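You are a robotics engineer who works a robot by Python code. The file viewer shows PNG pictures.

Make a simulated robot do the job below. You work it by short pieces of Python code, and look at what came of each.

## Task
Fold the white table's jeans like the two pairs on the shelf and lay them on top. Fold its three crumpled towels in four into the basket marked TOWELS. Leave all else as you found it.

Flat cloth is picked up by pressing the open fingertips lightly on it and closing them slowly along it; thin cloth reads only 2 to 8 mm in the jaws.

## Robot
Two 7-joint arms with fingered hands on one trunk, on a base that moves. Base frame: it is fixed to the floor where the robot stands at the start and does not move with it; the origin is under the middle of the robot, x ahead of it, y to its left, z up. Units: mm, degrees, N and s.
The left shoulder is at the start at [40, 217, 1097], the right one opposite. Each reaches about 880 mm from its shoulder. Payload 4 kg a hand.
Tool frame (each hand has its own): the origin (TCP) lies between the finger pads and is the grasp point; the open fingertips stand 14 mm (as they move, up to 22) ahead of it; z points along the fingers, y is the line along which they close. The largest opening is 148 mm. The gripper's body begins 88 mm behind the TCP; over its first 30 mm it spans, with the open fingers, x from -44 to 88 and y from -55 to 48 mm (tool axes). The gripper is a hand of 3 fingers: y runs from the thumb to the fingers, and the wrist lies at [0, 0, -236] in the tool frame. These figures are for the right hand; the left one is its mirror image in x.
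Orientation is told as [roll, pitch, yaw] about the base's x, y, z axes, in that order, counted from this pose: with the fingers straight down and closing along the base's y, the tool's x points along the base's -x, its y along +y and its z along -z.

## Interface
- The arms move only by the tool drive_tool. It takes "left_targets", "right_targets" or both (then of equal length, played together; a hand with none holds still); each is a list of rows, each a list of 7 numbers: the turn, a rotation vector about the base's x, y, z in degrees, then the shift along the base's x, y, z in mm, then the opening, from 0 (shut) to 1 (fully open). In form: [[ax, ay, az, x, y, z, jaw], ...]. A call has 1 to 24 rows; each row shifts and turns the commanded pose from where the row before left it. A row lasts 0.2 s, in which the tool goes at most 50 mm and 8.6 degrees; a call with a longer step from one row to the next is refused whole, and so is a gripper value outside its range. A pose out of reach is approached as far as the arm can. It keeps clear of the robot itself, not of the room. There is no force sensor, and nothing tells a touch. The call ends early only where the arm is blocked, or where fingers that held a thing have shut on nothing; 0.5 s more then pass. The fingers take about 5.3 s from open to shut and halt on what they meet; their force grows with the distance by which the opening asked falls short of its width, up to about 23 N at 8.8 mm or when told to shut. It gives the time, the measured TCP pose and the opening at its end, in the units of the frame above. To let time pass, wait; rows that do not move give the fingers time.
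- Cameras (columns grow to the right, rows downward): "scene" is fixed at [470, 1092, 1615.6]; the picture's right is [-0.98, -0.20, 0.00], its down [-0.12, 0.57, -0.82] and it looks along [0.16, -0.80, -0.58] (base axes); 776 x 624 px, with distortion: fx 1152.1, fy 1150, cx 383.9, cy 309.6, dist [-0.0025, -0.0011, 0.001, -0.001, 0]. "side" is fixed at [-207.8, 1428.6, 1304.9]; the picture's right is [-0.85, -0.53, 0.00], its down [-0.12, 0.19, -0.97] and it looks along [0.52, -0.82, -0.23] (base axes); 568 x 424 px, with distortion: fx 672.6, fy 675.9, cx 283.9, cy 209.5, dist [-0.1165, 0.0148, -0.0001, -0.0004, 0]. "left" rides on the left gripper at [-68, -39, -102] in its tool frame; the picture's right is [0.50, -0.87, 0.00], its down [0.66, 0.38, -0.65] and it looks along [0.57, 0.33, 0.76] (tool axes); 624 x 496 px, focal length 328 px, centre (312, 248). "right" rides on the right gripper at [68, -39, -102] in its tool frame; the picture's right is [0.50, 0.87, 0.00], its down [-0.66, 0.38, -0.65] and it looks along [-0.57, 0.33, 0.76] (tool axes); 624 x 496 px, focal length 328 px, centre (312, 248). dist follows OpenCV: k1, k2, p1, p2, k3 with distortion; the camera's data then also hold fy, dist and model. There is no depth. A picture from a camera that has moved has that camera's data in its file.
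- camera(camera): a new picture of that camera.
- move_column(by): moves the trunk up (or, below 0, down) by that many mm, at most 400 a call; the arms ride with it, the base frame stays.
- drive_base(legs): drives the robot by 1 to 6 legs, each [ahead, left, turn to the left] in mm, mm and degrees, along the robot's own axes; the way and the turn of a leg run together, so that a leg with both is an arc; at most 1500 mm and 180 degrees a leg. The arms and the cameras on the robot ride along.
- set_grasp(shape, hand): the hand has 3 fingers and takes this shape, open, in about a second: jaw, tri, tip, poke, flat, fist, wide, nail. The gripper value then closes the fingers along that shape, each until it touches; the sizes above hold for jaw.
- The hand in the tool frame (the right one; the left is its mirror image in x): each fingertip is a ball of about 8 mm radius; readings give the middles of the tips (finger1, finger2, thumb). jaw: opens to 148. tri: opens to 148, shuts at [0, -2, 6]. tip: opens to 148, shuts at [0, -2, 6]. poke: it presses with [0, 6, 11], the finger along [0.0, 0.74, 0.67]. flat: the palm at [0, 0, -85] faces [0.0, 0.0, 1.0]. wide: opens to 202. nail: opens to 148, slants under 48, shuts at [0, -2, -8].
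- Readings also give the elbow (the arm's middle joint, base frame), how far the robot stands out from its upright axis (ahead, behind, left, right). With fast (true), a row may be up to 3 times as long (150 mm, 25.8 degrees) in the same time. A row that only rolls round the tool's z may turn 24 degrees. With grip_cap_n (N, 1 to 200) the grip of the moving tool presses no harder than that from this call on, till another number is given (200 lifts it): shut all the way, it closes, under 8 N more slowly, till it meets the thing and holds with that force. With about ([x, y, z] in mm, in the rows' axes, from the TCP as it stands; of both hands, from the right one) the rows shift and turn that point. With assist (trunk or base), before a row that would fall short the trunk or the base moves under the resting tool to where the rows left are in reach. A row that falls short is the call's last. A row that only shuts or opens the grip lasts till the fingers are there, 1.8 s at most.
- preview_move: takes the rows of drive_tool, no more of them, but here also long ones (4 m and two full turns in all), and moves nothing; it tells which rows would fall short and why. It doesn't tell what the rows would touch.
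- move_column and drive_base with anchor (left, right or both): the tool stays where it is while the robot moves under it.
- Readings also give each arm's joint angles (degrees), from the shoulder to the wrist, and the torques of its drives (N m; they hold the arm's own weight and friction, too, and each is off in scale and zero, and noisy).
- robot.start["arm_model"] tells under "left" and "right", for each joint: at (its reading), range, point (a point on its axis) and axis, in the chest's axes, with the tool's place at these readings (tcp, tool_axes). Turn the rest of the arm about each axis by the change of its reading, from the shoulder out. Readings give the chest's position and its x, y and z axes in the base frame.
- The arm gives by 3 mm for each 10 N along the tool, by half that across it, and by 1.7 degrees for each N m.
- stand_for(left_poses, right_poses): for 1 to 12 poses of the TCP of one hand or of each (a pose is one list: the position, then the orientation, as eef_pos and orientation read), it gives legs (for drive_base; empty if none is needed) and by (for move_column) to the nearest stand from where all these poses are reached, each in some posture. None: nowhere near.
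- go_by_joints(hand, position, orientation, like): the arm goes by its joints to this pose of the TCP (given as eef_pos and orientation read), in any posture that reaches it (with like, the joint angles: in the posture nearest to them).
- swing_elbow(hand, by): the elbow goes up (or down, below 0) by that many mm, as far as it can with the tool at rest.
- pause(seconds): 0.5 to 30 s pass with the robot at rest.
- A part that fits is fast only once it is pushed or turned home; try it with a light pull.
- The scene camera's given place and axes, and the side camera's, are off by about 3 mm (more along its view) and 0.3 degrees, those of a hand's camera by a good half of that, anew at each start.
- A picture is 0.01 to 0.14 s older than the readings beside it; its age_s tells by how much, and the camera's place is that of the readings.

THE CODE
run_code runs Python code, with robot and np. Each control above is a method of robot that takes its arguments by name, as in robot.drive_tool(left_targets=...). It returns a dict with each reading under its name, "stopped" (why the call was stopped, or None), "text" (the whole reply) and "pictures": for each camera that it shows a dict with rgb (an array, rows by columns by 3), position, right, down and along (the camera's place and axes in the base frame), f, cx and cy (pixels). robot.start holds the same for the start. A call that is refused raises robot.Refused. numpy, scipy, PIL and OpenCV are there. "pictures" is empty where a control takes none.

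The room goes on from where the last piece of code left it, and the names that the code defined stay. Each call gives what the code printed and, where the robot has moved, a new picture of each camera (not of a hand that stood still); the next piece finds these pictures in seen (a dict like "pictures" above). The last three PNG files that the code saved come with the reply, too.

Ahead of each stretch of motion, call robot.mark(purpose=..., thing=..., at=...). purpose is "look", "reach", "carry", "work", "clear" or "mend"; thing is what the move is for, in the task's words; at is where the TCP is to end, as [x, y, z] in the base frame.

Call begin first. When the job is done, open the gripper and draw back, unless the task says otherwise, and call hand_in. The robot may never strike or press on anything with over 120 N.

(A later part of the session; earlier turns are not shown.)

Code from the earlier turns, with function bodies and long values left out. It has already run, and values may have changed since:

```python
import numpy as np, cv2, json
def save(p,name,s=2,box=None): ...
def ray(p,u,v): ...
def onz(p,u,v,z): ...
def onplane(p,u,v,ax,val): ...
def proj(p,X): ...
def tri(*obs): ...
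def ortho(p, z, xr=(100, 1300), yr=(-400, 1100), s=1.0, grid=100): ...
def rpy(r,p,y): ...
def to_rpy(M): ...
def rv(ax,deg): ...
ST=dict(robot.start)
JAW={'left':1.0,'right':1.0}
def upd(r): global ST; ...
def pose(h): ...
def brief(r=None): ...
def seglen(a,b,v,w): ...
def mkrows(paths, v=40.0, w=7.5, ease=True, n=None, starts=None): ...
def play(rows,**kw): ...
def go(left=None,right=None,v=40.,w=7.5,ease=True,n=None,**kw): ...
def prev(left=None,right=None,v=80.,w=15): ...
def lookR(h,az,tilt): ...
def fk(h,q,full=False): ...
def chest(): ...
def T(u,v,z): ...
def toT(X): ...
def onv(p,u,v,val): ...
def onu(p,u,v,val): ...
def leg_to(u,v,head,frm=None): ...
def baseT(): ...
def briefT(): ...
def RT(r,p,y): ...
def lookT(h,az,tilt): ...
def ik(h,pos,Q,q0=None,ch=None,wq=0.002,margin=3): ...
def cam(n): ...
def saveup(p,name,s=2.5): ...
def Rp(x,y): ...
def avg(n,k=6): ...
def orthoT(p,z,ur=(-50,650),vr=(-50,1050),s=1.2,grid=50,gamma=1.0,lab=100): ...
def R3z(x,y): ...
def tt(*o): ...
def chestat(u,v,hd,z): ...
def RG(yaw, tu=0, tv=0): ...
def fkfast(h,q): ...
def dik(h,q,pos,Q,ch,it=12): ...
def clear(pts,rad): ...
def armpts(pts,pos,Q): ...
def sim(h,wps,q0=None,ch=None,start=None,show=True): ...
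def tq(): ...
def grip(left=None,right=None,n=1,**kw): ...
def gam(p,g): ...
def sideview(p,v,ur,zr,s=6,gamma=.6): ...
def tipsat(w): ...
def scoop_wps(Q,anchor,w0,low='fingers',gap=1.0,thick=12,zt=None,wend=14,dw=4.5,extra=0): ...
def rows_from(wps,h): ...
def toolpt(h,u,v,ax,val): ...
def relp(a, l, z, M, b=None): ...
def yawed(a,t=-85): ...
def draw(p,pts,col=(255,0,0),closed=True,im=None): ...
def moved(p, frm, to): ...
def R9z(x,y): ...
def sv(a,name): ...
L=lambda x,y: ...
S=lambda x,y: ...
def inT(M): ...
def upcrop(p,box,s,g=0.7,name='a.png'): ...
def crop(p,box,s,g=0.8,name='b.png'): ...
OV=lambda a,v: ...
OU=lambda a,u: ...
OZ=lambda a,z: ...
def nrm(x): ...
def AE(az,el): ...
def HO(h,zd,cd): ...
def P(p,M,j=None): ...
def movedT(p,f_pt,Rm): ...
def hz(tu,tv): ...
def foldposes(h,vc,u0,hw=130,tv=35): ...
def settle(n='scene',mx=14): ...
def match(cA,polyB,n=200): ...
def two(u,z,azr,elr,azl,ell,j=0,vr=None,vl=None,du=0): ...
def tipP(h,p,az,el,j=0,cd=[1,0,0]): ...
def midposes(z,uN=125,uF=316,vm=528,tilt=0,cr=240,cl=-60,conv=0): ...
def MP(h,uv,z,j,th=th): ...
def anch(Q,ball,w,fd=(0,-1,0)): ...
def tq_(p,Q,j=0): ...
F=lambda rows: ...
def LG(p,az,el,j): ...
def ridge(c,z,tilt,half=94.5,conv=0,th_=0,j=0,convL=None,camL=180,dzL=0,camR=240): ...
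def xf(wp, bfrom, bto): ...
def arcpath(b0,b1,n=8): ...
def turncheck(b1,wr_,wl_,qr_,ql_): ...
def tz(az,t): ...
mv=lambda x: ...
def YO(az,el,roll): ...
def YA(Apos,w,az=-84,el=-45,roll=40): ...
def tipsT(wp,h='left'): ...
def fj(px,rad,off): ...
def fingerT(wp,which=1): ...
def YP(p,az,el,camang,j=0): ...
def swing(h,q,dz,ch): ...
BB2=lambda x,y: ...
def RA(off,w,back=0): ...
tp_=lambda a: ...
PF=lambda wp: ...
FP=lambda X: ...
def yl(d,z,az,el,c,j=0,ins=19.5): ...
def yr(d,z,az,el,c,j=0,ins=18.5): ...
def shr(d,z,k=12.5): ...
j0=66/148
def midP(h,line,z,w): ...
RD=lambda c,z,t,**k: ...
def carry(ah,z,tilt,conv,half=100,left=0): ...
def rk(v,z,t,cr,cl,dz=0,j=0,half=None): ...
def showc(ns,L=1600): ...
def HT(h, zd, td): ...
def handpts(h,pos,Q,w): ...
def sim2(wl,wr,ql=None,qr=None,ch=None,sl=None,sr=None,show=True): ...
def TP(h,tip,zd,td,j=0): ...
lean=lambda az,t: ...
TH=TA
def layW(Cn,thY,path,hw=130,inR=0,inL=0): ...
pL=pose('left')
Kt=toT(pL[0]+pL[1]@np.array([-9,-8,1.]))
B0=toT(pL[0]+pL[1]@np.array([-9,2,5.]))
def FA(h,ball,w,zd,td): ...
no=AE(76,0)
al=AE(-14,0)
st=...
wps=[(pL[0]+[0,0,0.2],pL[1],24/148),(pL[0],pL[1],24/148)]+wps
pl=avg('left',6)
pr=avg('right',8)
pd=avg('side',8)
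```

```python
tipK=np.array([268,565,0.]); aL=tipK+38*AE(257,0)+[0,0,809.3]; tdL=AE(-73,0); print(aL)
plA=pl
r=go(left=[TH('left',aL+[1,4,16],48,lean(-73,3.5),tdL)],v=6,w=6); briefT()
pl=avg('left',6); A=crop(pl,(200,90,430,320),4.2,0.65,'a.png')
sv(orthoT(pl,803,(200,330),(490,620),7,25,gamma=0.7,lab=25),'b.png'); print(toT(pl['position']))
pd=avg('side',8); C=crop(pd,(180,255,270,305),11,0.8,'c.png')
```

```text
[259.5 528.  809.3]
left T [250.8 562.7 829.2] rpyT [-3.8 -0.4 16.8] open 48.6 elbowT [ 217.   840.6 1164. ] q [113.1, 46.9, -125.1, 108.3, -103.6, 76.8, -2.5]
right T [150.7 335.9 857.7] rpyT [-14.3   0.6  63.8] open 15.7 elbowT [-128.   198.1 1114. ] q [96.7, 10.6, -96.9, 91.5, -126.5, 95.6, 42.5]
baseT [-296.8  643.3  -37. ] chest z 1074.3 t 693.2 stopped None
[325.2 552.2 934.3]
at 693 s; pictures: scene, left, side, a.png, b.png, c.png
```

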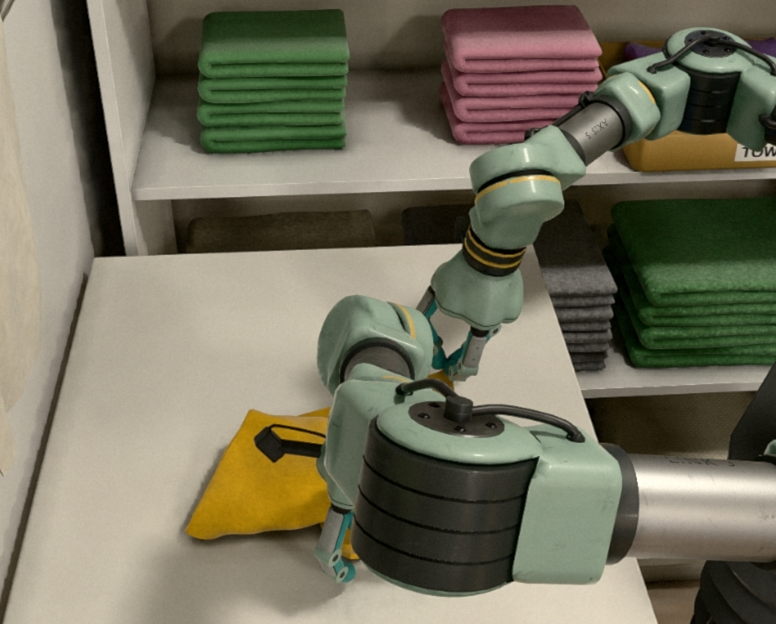

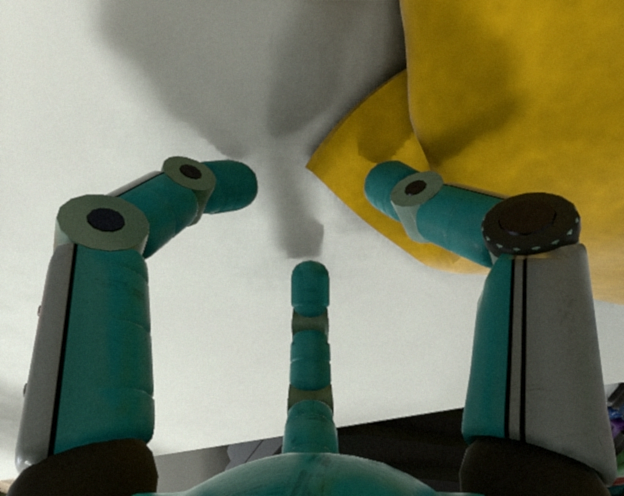

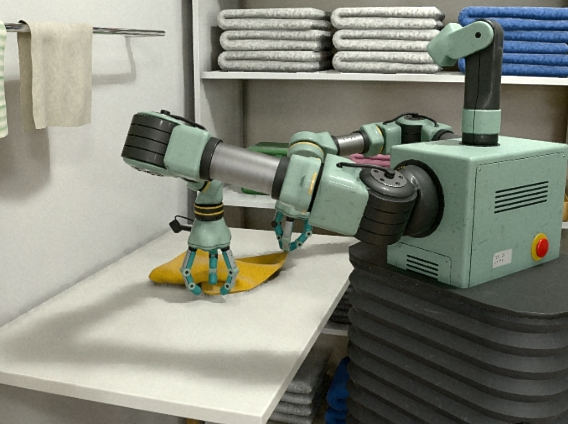

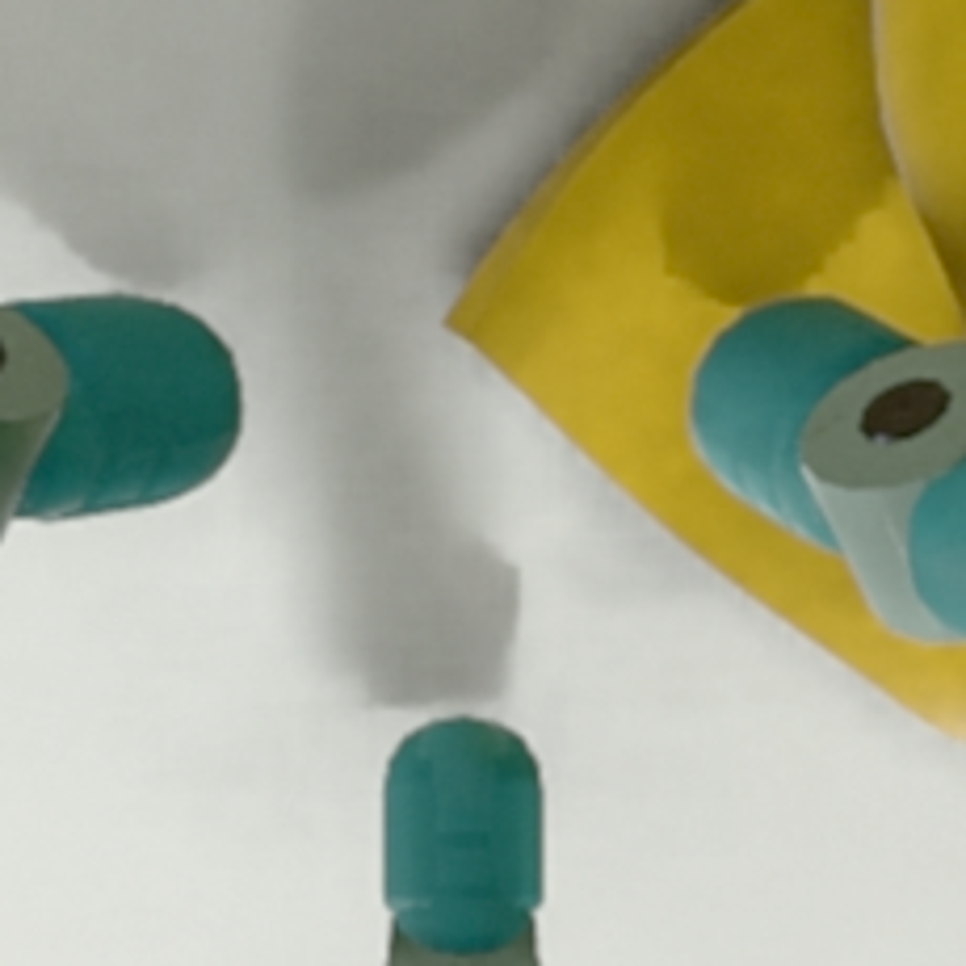

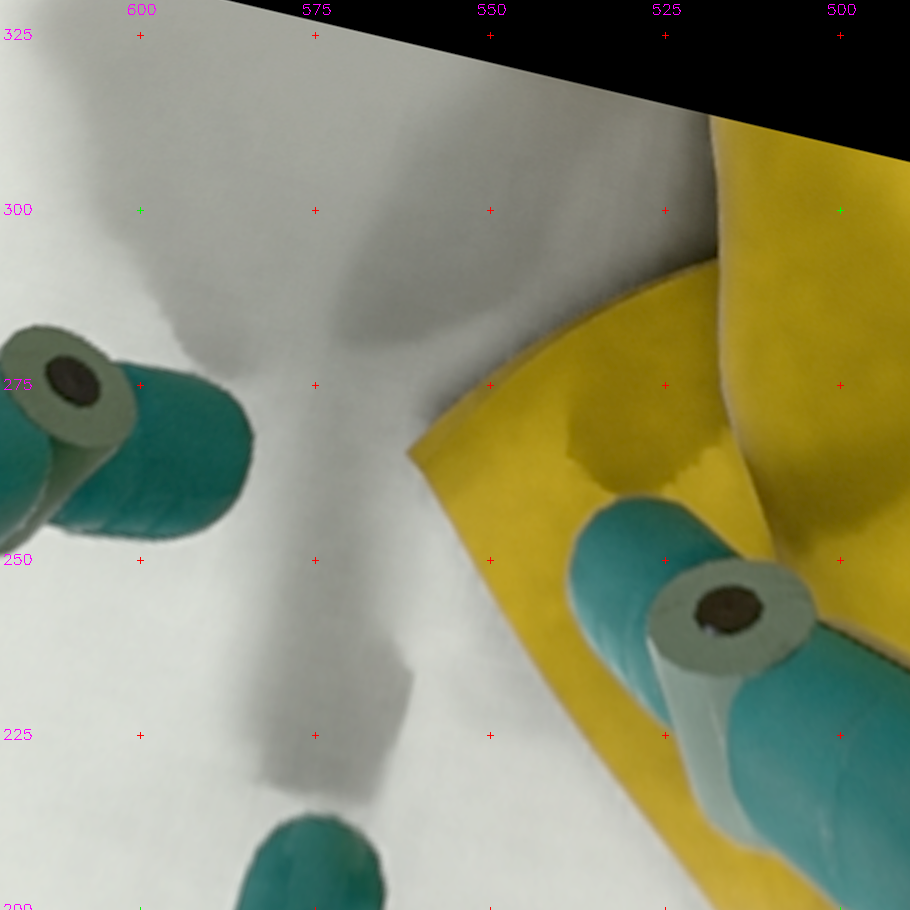

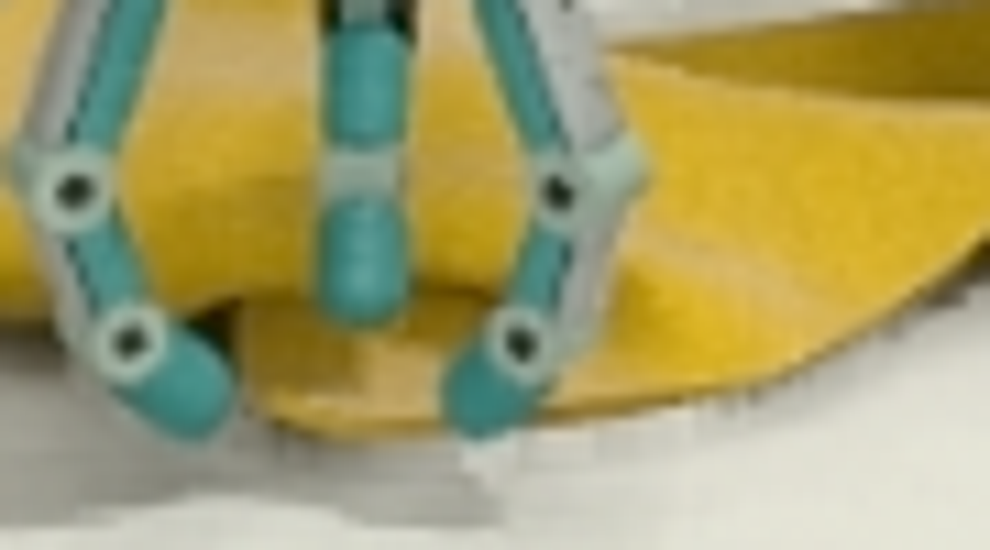

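```python
tipK=np.array([268,561,0.]); aL=tipK+38*AE(259,0)+[0,0,809.3]; tdL=AE(-71,0); print(aL)
r=go(left=[TH('left',aL+[1,5,6],48,lean(-71,3.5),tdL),TH('left',aL,48,lean(-71,3.2),tdL)],v=6,w=5); print(ST['left_fingertips'])
wps=[TH('left',aL,w,lean(-71,t),tdL) for w,t in [(43,3.5),(38,3.8),(33,4.2),(28,4.6),(23,5.2),(18,6),(13,6.5),(8,7),(4,7)]]
wps[-1]=(wps[-1][0],wps[-1][1],0.0)
upd(robot.drive_tool(left_targets=F(rows_from(wps,'left')))); JAW['left']=0.0
briefT(); print(ST['left_fingertips'])
pl=avg('left',6); A=crop(pl,(200,110,430,320),4.5,0.65,'a.png')
```

```text
[260.7 523.7 809.3]
[[-26.2, 17.5, 6.3], [27.1, 15.2, 5.8], [-0.4, -30.9, 5.8]]
left T [256.5 533.8 814.3] rpyT [-7.  -0.1 19. ] open 16.0 elbowT [ 222.4  822.5 1150. ] q [108.9, 44.7, -122.8, 105.4, -104.9, 72.8, 2.2]
right T [150.4 336.2 857.9] rpyT [-14.4   0.6  63.8] open 15.7 elbowT [-127.   197.8 1114. ] q [96.7, 10.5, -96.9, 91.3, -126.5, 95.6, 42.4]
baseT [-296.8  643.3  -37. ] chest z 1074.4 t 697.2 stopped None
[[-6.6, 4.5, 1.5], [5.5, 5.4, 1.0], [-0.9, -10.4, 3.7]]
at 697 s; pictures: scene, left, side, a.png
```

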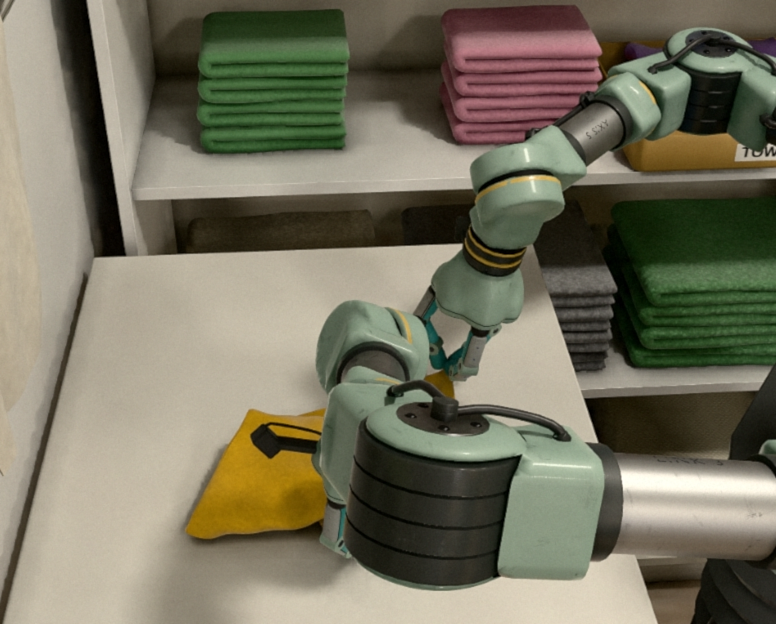

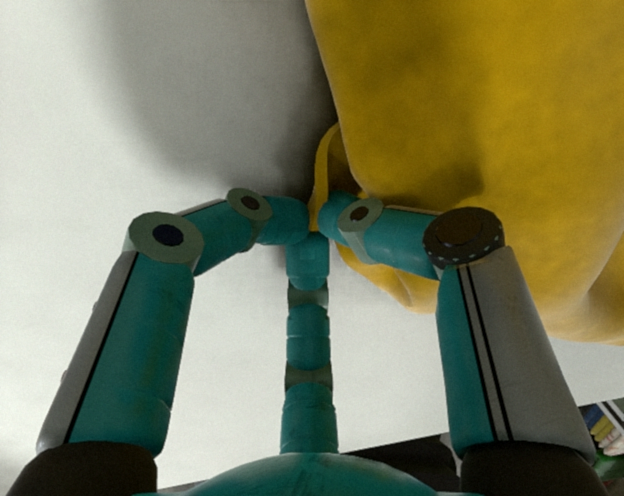

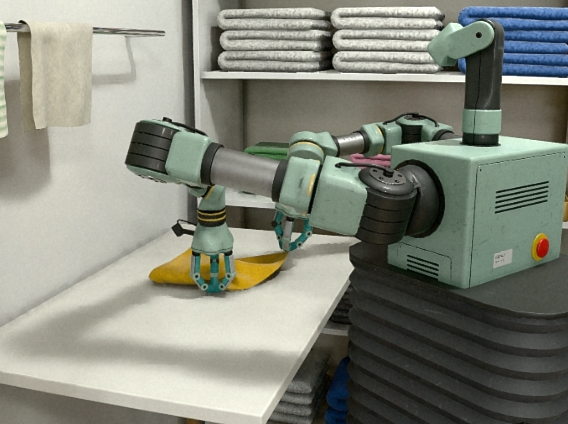

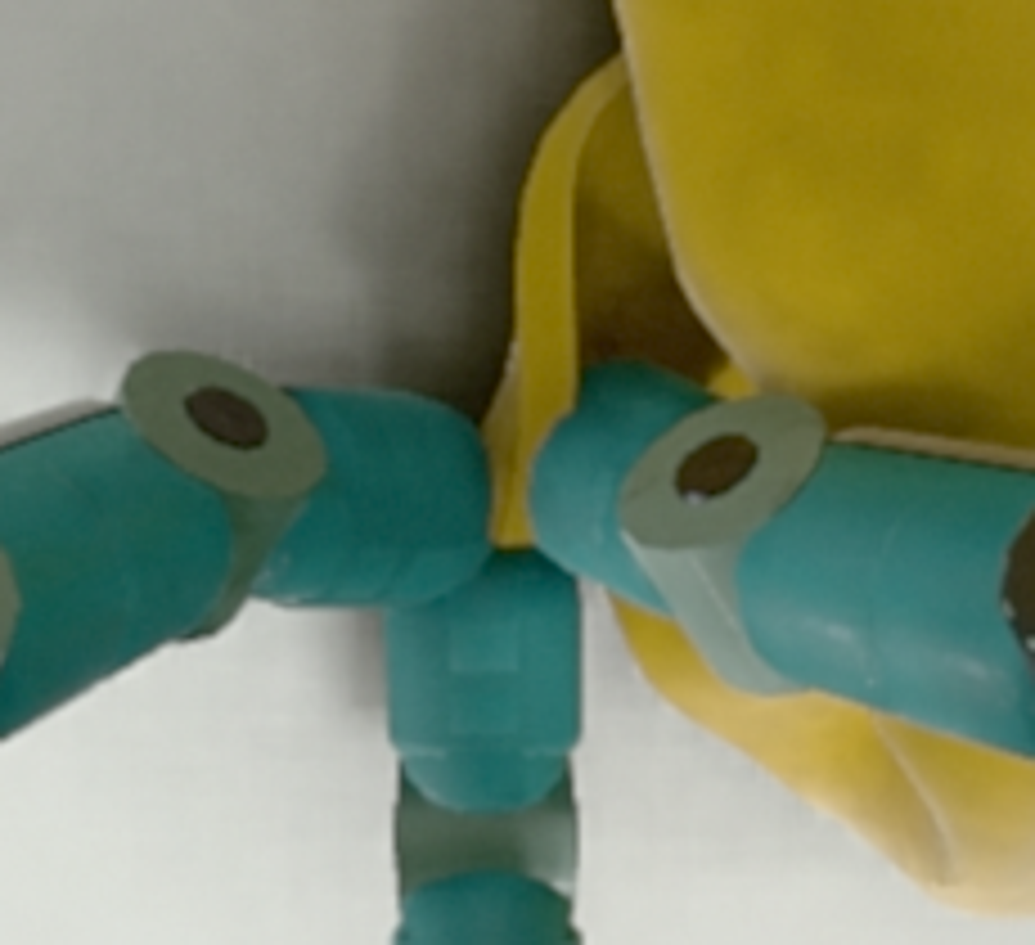

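```python
thY=-22; Cn=(128,474)
up=[(95,880,12,0.1),(80,960,16,0.35),(55,1100,28,0.7),(25,1200,38,0.9),(15,1272,44,1)]
WL,WR=layW(Cn,thY,up,hw=134,inR=25,inL=25)
# first point: left comes up on the spot
WL[0]=TP('left',(250,555,875),lean(-55,12),AE(-52,0)); WR[0]=TP('right',(160,335,880),lean(-22,14),AE(-25,0))
WL[1]=TP('left',(248,568,960),lean(-62,18),AE(-36,0))
print([round(np.linalg.norm(tp_(a)-tp_(b_))) for a,b_ in zip(WL,WR)])
ql,qr,w=sim2(WL,WR); print(w)
pth=[(18,1240,42,1),(95,1213,38,1),(170,1158,36,1),(258,1058,34,1),(268,1012,34,1),(202,1000,28,0.8),(112,948,22,0.5),(45,872,22,0.3),(10,822,26,0.1)]
WL2,WR2=layW(Cn,thY,pth,hw=139,inR=25,inL=25)
ql2,qr2,w=sim2(WL2,WR2,ql,qr,sl=WL[-1],sr=WR[-1]); print(w)
th=thY; eu=AE(th,0); C3=np.array([*Cn,0.]); NL=(C3+30*eu)[:2]; FL=(C3+188*eu)[:2]
wl3=[P((230,520,890),HO('left',hz(10,-8),AE(0,0)),j0),P((290,430,880),HO('left',hz(3,-2),AE(-67,0)),j0),midP('left',FL,850,66),midP('left',FL,817.5,66)]
wr3=[P((70,370,880),HO('right',hz(12,10),AE(280,0)),j0),P((110,450,870),HO('right',hz(3,3),AE(235,0)),j0),midP('right',NL,848,66),midP('right',NL,817.5,66)]
ql3,qr3,w=sim2(wl3,wr3,ql2,qr2,sl=WL2[-1],sr=WR2[-1]); print(w)
```

```text
[238, 266, 268, 268, 268]
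 L [249. 556. 881.] [ 117   51 -121  114 -108   78   22] 0.0  R [159. 336. 886.] [  98   10  -95   87 -123   96   37] 0.0 (113, 'table') gap 133
 L [247. 570. 966.] [ 126   57 -116  116 -104   84   34] 0.0  R [150. 320. 966.] [ 103   17  -88   89 -116   96   30] 0.0 (161, 'up1') gap 169
 L [ 227.  580. 1105.] [ 142   59 -109  119 -104   93   51] 0.0  R [ 126.  329. 1105.] [ 112   24  -77   96 -113   97   37] 0.0 (135, 'up1') gap 200
 L [ 199.  592. 1204.] [ 153   58 -104  117 -103   99   53] 0.0  R [  97.  340. 1204.] [ 119   26  -71   98 -113   99   42] 0.0 (133, 'up1') gap 204
 L [ 189.  596. 1276.] [ 159   54 -102  110 -103  103   50] 0.0  R [  87.  344. 1276.] [ 125   26  -69   93 -112  100   42] 0.0 (141, 'up1') gap 206
[  0.  113.  133.5]
 L [ 194.  599. 1244.] [ 156   58 -102  114 -103  101   52] 0.0  R [  88.  338. 1244.] [ 122   27  -69   97 -112   99   43] 0.0 (139, 'up1') gap 212
 L [ 266.  571. 1217.] [ 147   56 -105  104 -103   94   44] 0.0  R [ 160.  309. 1217.] [ 117   21  -73   80 -111   96   31] 0.0 (142, 'up1') gap 218
 L [ 335.  542. 1163.] [ 136   55 -107   96 -102   84   40] 0.0  R [ 230.  281. 1163.] [ 111   14  -75   65 -111   91   22] 0.0 (157, 'up1') gap 221
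 L [ 417.  509. 1063.] [ 120   52 -107   83 -100   71   34] 0.0  R [ 311.  248. 1063.] [ 102    1  -76   37 -109   83    4] 0.1 (178, 'up1') gap 222
 L [ 426.  506. 1017.] [ 115   52 -107   84 -101   65   37] 0.0  R [ 321.  244. 1017.] [  98    2  -76   38 -110   79    5] 0.0 (170, 'wall') gap 223
 L [ 366.  530. 1005.] [ 120   55 -111   97 -105   73   41] 0.0  R [ 260.  269. 1005.] [  99   11  -80   62 -114   85   18] 0.0 (189, 'wall') gap 218
 L [282. 563. 953.] [ 123   58 -116  116 -113   79   52] 0.0  R [177. 303. 953.] [  98   19  -86   88 -120   89   32] 0.0 (162, 'up1') gap 207
 L [220. 588. 878.] [ 118   59 -121  133 -130   80   71] 0.0  R [115. 328. 878.] [  94   23  -91  108 -132   90   48] 0.0 (144, 'table') gap 195
 L [187. 600. 827.] [ 111   53 -127  143 -151   88   86] 0.0  R [ 83. 342. 827.] [  91   22  -99  119 -146   92   60] 0.0 (91, 'table') gap 177
[  0.1  91.  177.1]
 L [230. 520. 890.] [ 121   42 -124  114 -107   76   24] 0.1  R [ 70. 370. 880.] [  93   23  -88  108 -116   92   40] 0.0 (102, 'table') gap 128
 L [290. 430. 880.] [ 112   24 -125   76  -89   82  -71] 0.0  R [110. 450. 870.] [  93    3  -88   92 -121  106   84] 0.0 (146, 'table') gap 54
 L [321. 396. 850.] [ 104   15 -125   53  -85   89 -102] 0.1  R [137. 470. 848.] [  91   -5  -90   81 -124  109   96] 0.0 (124, 'table') gap 11
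 L [321. 396. 818.] [ 101   15 -125   52  -86   86 -100] 0.0  R [137. 470. 818.] [  88   -5  -92   80 -126  107   97] 0.0 (94, 'table') gap 12
[ 0.1 94.  10.8]
at 697 s; pictures: none, as the robot has not moved
```

```python
robot.mark(purpose='mend',thing='lift the yellow towel by its two top corners',at=list(WL[-1][0]))
r=go(left=WL,right=WR,v=20,w=6); briefT(); print(ST['left_fingertips'],ST['right_fingertips']); settle()
ps=avg('scene',3); pl=avg('left',3); pr=avg('right',3); pd=avg('side',4)
```

```text
left T [ 190.3  595.9 1273.3] rpyT [-40.9  25.3  68.1] open 14.7 elbowT [ 117.8  955.  1284. ] q [154.0, 55.1, -94.7, 110.8, -107.0, 107.6, 49.7]
right T [  88.8  343.  1275.6] rpyT [-40.9 -24.9  68. ] open 15.4 elbowT [-260.2  177.5 1285. ] q [126.2, 25.8, -69.3, 93.2, -111.5, 100.1, 41.8]
baseT [-296.8  643.3  -37. ] chest z 1074.1 t 703.7 stopped None
[[-4.3, 5.0, 2.8], [5.2, 3.1, -0.6], [1.0, -8.5, 3.4]] [[7.9, 2.6, 1.4], [-3.3, 4.3, 0.8], [-0.8, -11.6, 3.6]]
still after 7
at 710 s; pictures: scene, right, left, side
```

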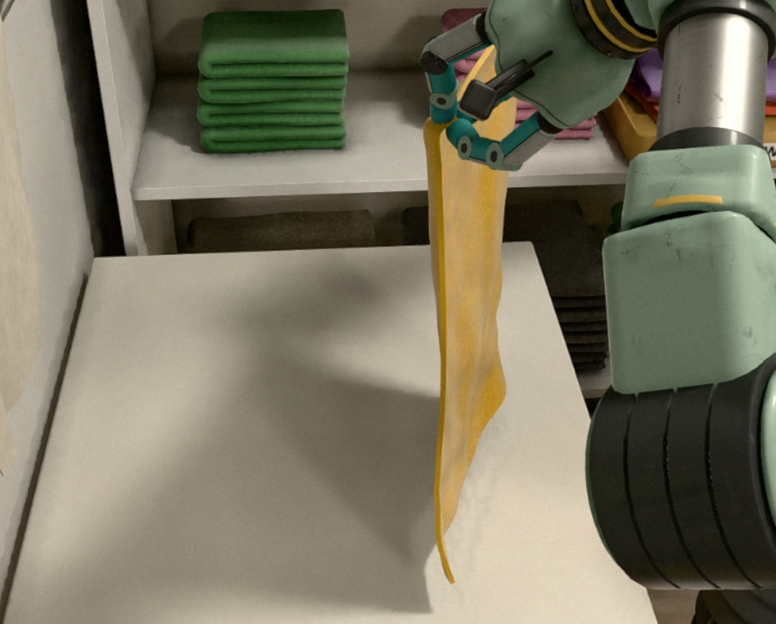

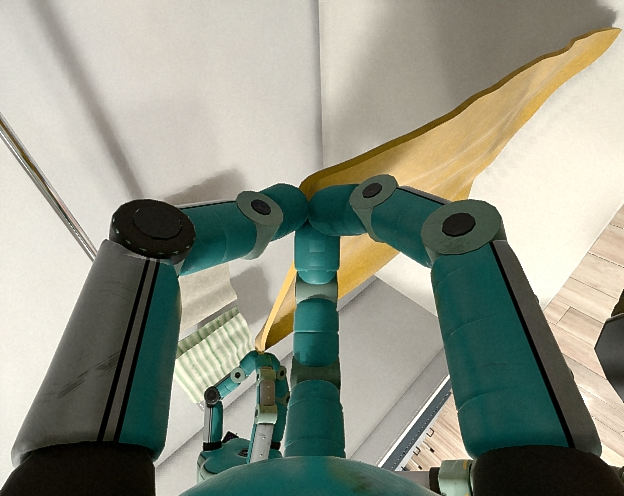

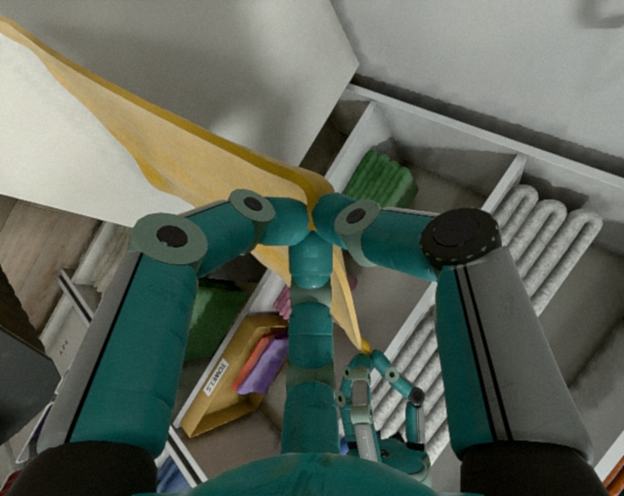

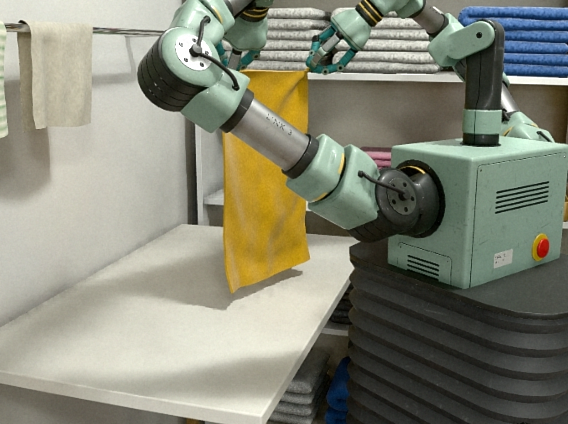

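```python
B=crop(pd,(200,40,340,310),4,0.85,'b.png')
XL,r1=tt((ps,452,582),(pd,231,292)); print('BL',XL,r1)
XR,r2=tt((pr,621,29),(pd,310,259),(ps,506,397)); print('BR',XR,r2,np.linalg.norm(XL-XR))
print(tp_(pose('left')),tp_(pose('right')))
A=crop(pr,(200,0,624,360),2.4,0.7,'a.png'); C=crop(pl,(0,0,420,380),2.4,0.7,'c.png')
```

```text
BL [181.5 620.7 841.6] [2.0, 2.0]
BR [ 90.7 348.6 829.7] [2.8, 5.3, 5.8] 287.05515149531806
[ 193.2  592.6 1269.2] [  93.1  343.3 1271.5]
at 710 s; pictures: b.png, a.png, c.png
```

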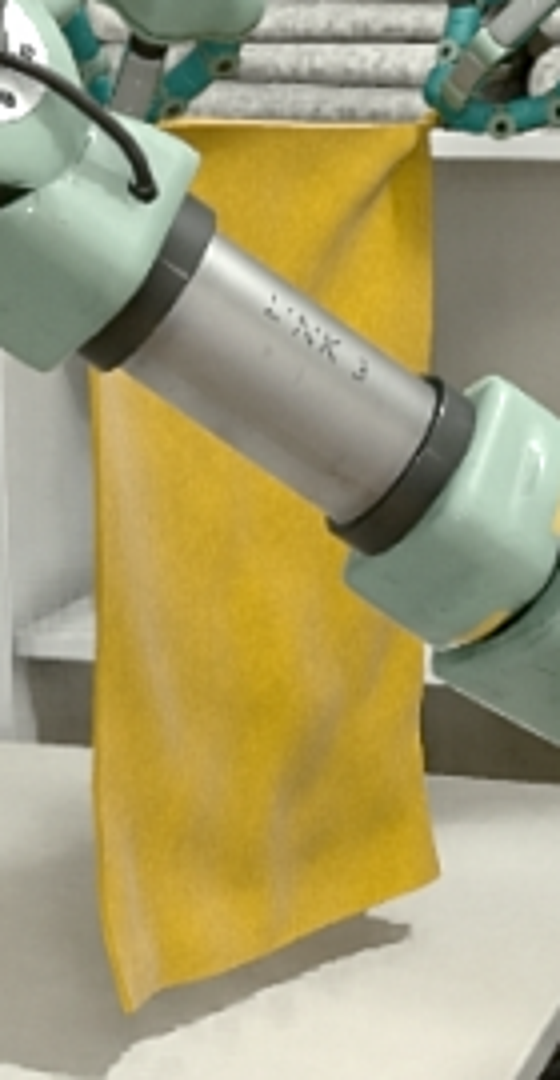

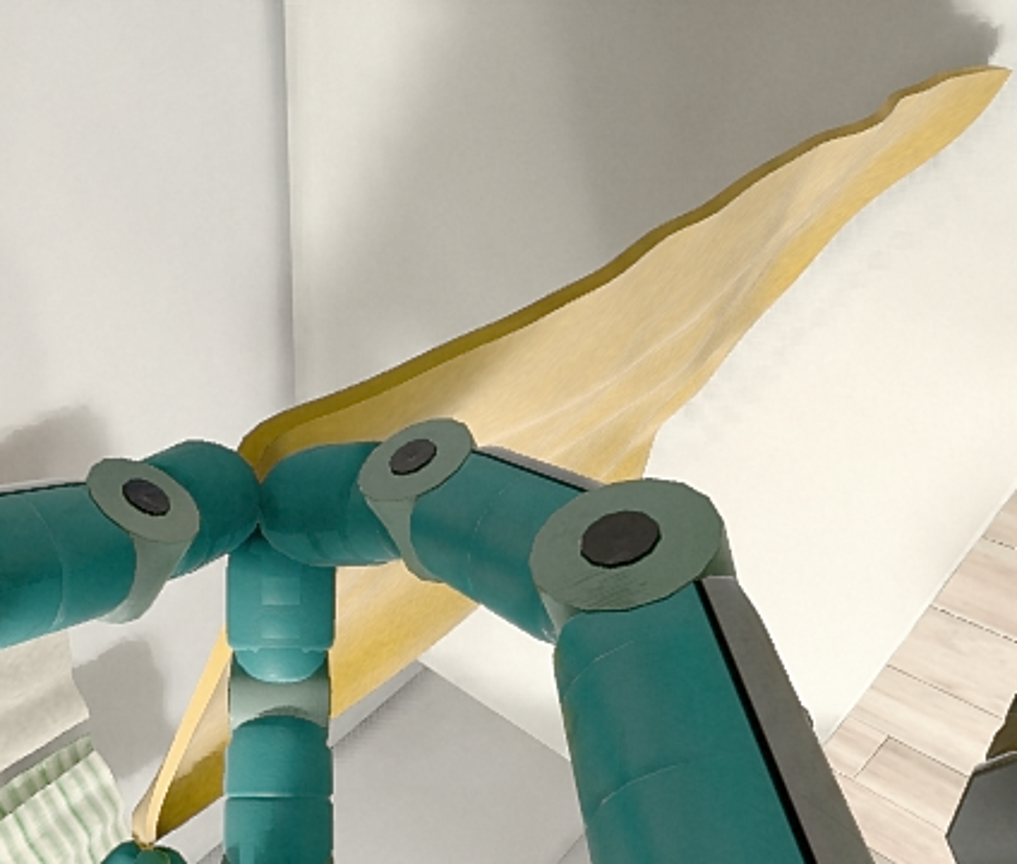

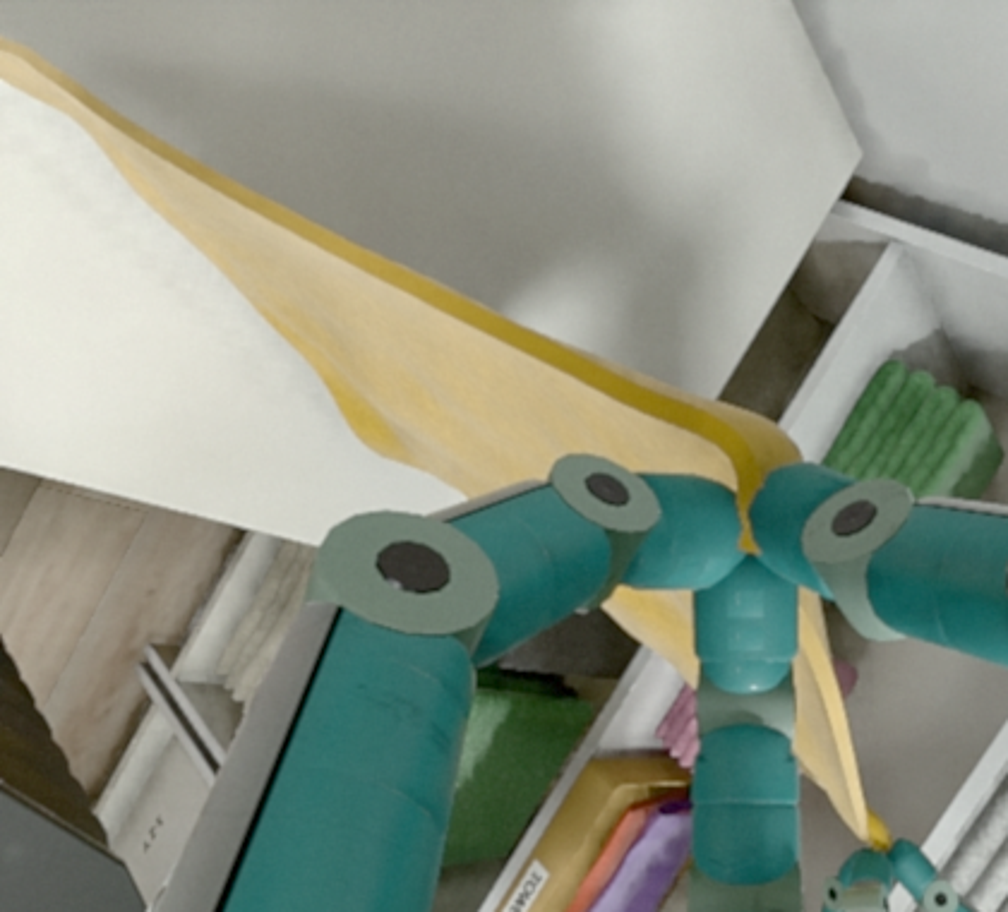

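```python
def layW2(Cn,thY,path,hw=135,inn=25,dz=6.5):
    WL,WR=layW(Cn,thY,path,hw=hw,inR=inn,inL=inn)
    return [(p-[0,0,dz],Q,j) for p,Q,j in WL],[(p+[0,0,dz],Q,j) for p,Q,j in WR]
pth=[(15,1254,43,1),(22,1234,42,1),(98,1207,38,1),(173,1154,36,1),(258,1058,34,1),(270,1014,34,1)]
WL2,WR2=layW2(Cn,thY,pth)
ql2,qr2,w=sim2(WL2,WR2); print(w)
if w[0]<3 and w[1]>25:
    robot.mark(purpose='work',thing='lay the first half of the yellow towel',at=list(WL2[-1][0]))
    r=go(left=WL2,right=WR2,v=20,w=6); briefT(); print(ST['left_fingertips'],ST['right_fingertips'])
    ps=avg('scene',3); pl=avg('left',3); pr=avg('right',3); pd=avg('side',3)
    sv(orthoT(pl,803,(20,460),(220,680),2.1,50),'a.png'); sv(orthoT(pr,803,(20,460),(220,680),2.1,50),'b.png'); sv(orthoT(ps,803,(20,460),(220,680),2.1,50),'c.png')
```

```text
L [ 190.  597. 1252.] [ 152   57  -95  114 -107  106   52] 0.0  R [  87.  343. 1265.] [ 125   26  -69   94 -112   99   42] 0.0 (148, 'up1') gap 209
 L [ 196.  594. 1232.] [ 149   58  -95  116 -108  104   53] 0.0  R [  94.  340. 1245.] [ 122   26  -70   96 -112   98   43] 0.0 (142, 'up1') gap 210
 L [ 267.  566. 1205.] [ 141   57  -98  105 -107   97   45] 0.0  R [ 164.  311. 1218.] [ 118   20  -73   79 -111   95   31] 0.0 (146, 'up1') gap 211
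 L [ 337.  538. 1152.] [ 130   55 -100   96 -107   87   40] 0.0  R [ 234.  283. 1165.] [ 112   13  -76   63 -111   90   21] 0.0 (161, 'up1') gap 213
 L [ 416.  506. 1056.] [ 115   52 -101   84 -105   74   34] 0.0  R [ 313.  251. 1069.] [ 103    0  -76   35 -108   83    4] 0.2 (181, 'wall') gap 214
 L [ 427.  501. 1012.] [ 110   52 -101   84 -105   68   36] 0.0  R [ 324.  247. 1025.] [  99    0  -76   34 -109   79    4] 0.0 (170, 'wall') gap 215
[  0.2 142.  209.3]
left T [ 426.4  501.5 1012.3] rpyT [-31.9  24.8  67.7] open 14.7 elbowT [ 213.   874.9 1154. ] q [110.3, 53.4, -99.3, 86.2, -107.6, 69.6, 37.4]
right T [ 322.5  247.  1025.6] rpyT [-31.9 -25.3  67.7] open 15.4 elbowT [-100.6  237.2 1138. ] q [99.0, 3.0, -77.1, 41.6, -109.1, 78.0, 9.1]
baseT [-296.8  643.3  -37. ] chest z 1073.5 t 715.7 stopped None
[[-4.3, 5.0, 2.8], [5.2, 3.1, -0.6], [1.0, -8.5, 3.4]] [[7.9, 2.6, 1.4], [-3.3, 4.3, 0.8], [-0.8, -11.6, 3.6]]
at 716 s; pictures: scene, right, left, side, a.png, b.png, c.png
```

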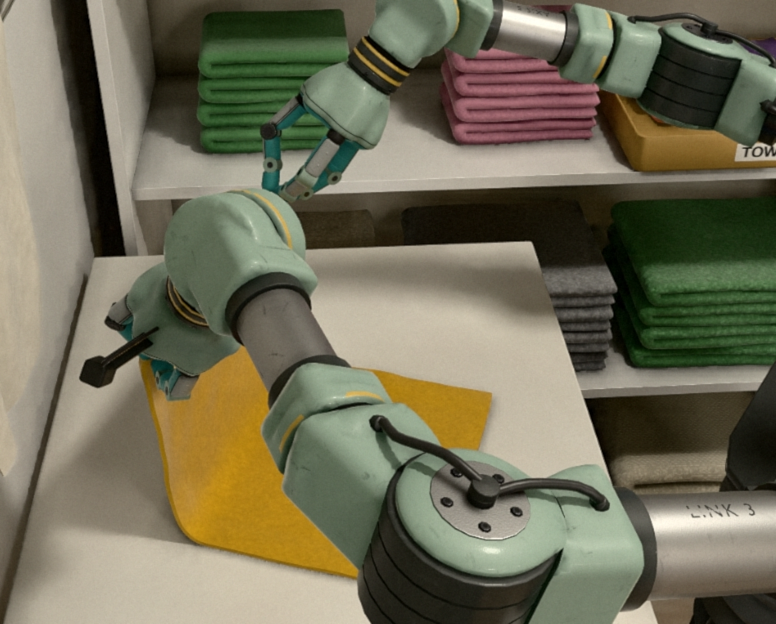

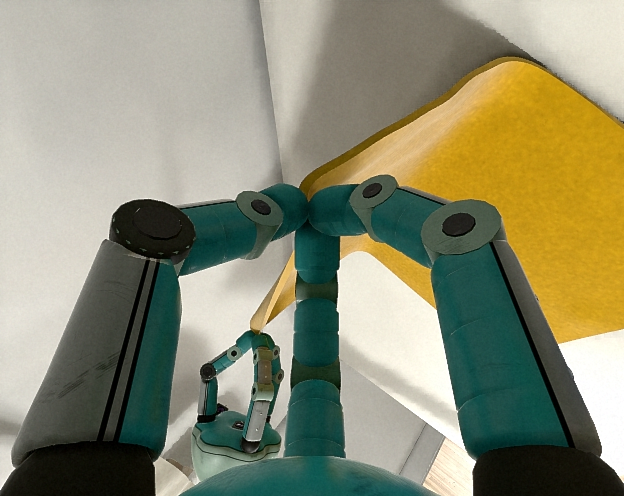

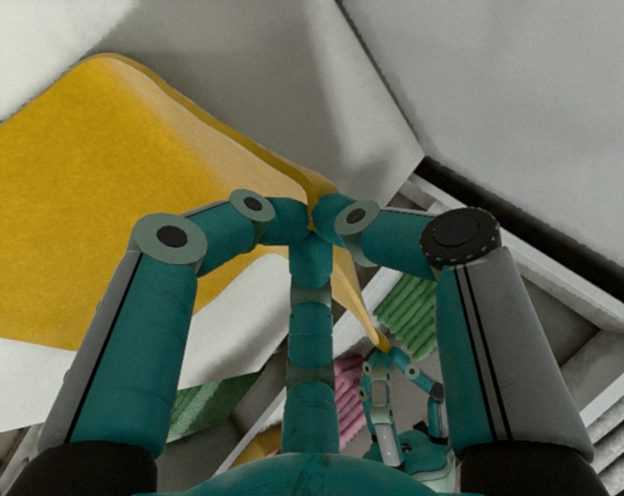

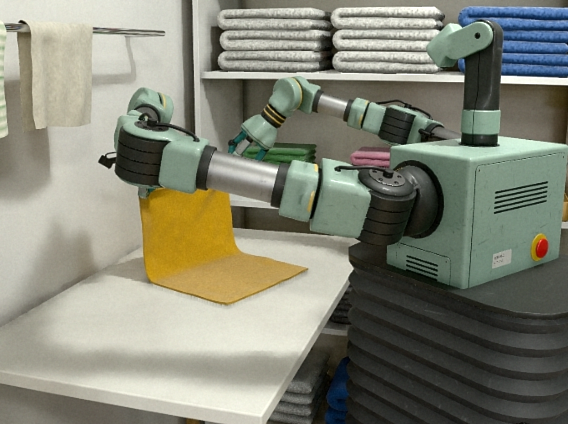

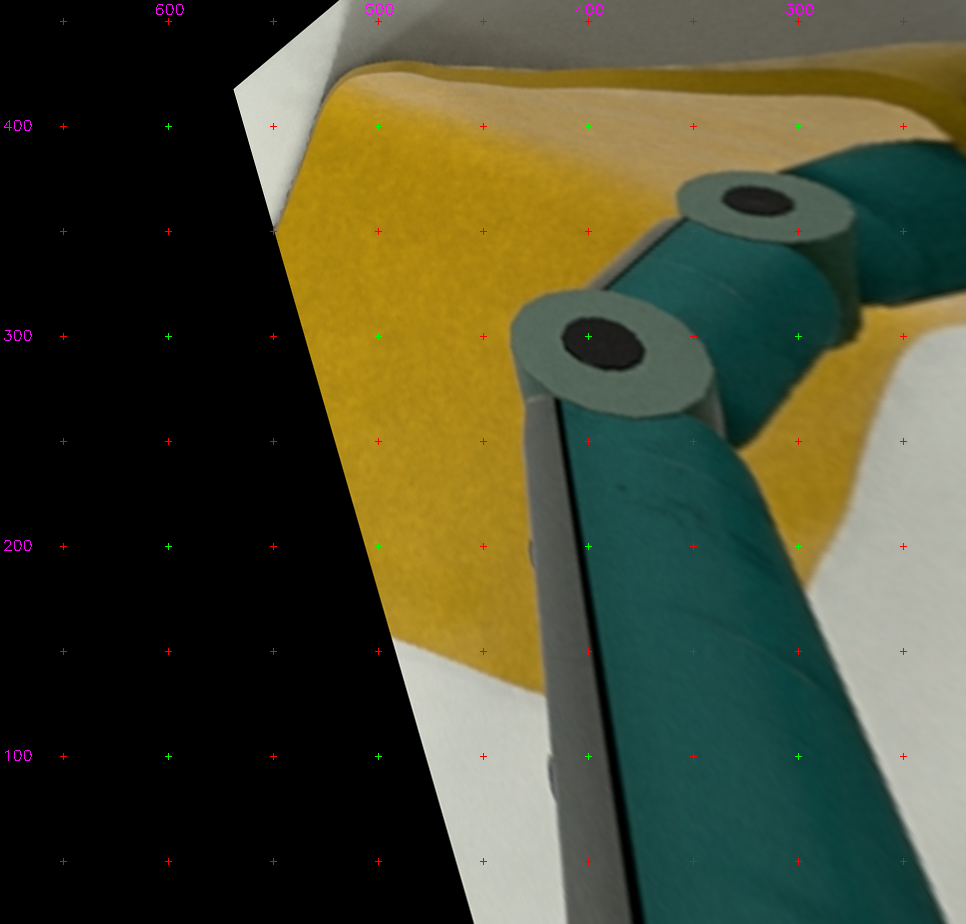

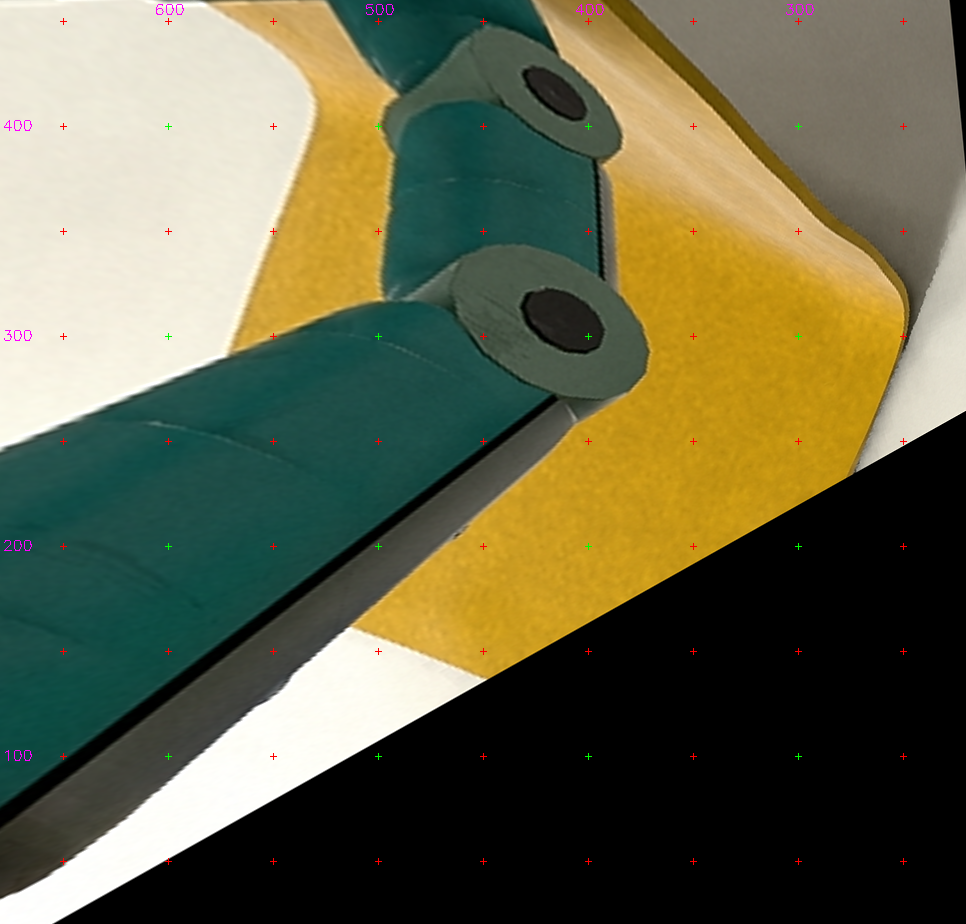

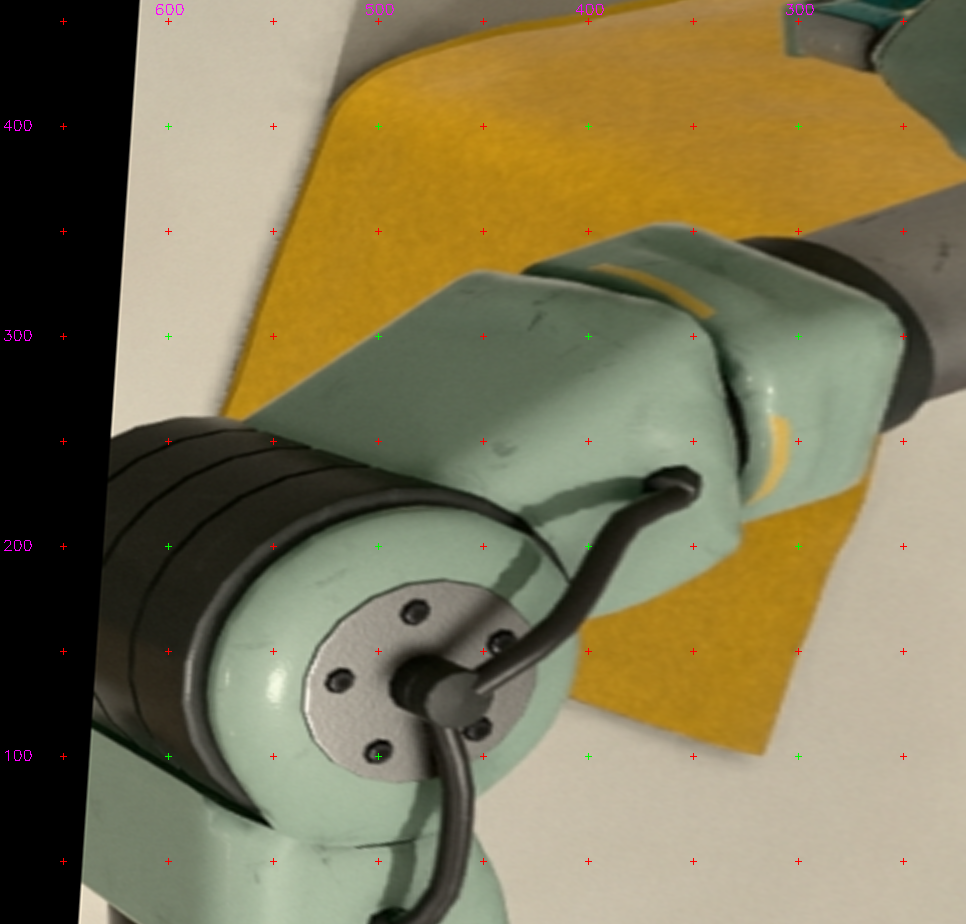

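```python
thY=-20.7; eY=AE(thY,0); fY=AE(thY+90,0); BLc=np.array([195,605,0.]); BRc=np.array([91.5,331.4,0])
def zdir(t,i): return nrm(eY*np.tan(np.radians(t))+fY*np.tan(np.radians(i))+[0,0,-1])
def yl(d,z,t,i,j=0,ins=13): return TP('left',BLc+d*eY-ins*fY+[0,0,z],zdir(t,-i),eY,j)
def yr(d,z,t,i,j=0,ins=9): return TP('right',BRc+d*eY+ins*fY+[0,0,z],zdir(t,i),eY,j)
rel=[(202,996),(118,948),(55,875),(32,840)]
wl=[yl(*shr(d,z,8),t,i) for (d,z),t,i in zip(rel,[30,26,26,28],[22,18,15,14])]
wr=[yr(*shr(d,z,-6),t,i) for (d,z),t,i in zip(rel,[30,26,26,28],[22,18,15,14])]
print([round(np.linalg.norm(tp_(a)-tp_(b_))) for a,b_ in zip(wr,wl)])
ql,qr,w=sim2(wl,wr); print(w)
if w[0]<3 and w[1]>25:
    robot.mark(purpose='work',thing='fold the yellow towel in half',at=list(wl[-1][0]))
    r=go(left=wl,right=wr,v=20,w=6); briefT()
    ps=avg('scene',3); pl=avg('left',3); pr=avg('right',3)
    sv(orthoT(pl,804,(140,320),(480,660),5,25,lab=25),'a.png'); sv(orthoT(pr,804,(40,220),(270,450),5,25,lab=25),'b.png')
    sv(orthoT(ps,806,(50,440),(220,640),2.4,25,lab=50),'c.png')
```

```text
[271, 271, 271, 271]
 L [378. 524. 993.] [ 112   57 -102   97 -111   74   43] 0.0  R [ 280.  268. 1007.] [  98    9  -80   57 -111   81   15] 0.1 (196, 'wall') gap 213
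 L [303. 552. 947.] [ 113   62 -105  115 -119   77   55] 0.0  R [199. 299. 958.] [  96   20  -84   86 -118   83   32] 0.0 (163, 'up1') gap 208
 L [247. 573. 877.] [ 107   64 -109  131 -134   78   70] 0.0  R [138. 322. 883.] [  91   25  -88  106 -130   81   48] 0.0 (138, 'table') gap 203
 L [226. 581. 844.] [ 103   64 -112  137 -146   79   78] 0.0  R [116. 330. 846.] [  87   27  -91  113 -139   80   55] 0.0 (103, 'table') gap 201
[  0.1 103.  200.8]
left T [225.7 580.8 843.8] rpyT [-27.1  14.1  69.5] open 14.7 elbowT [ 201.5  935.1 1106. ] q [103.0, 63.9, -112.1, 137.3, -146.0, 79.4, 78.8]
right T [116.3 330.6 846.3] rpyT [-26.7 -13.8  69.3] open 15.4 elbowT [-208.7  131.1 1052. ] q [86.0, 27.1, -88.9, 113.5, -139.5, 82.8, 53.4]
baseT [-296.8  643.3  -37. ] chest z 1074.0 t 720.4 stopped None
at 720 s; pictures: scene, right, left, side, a.png, b.png, c.png
```

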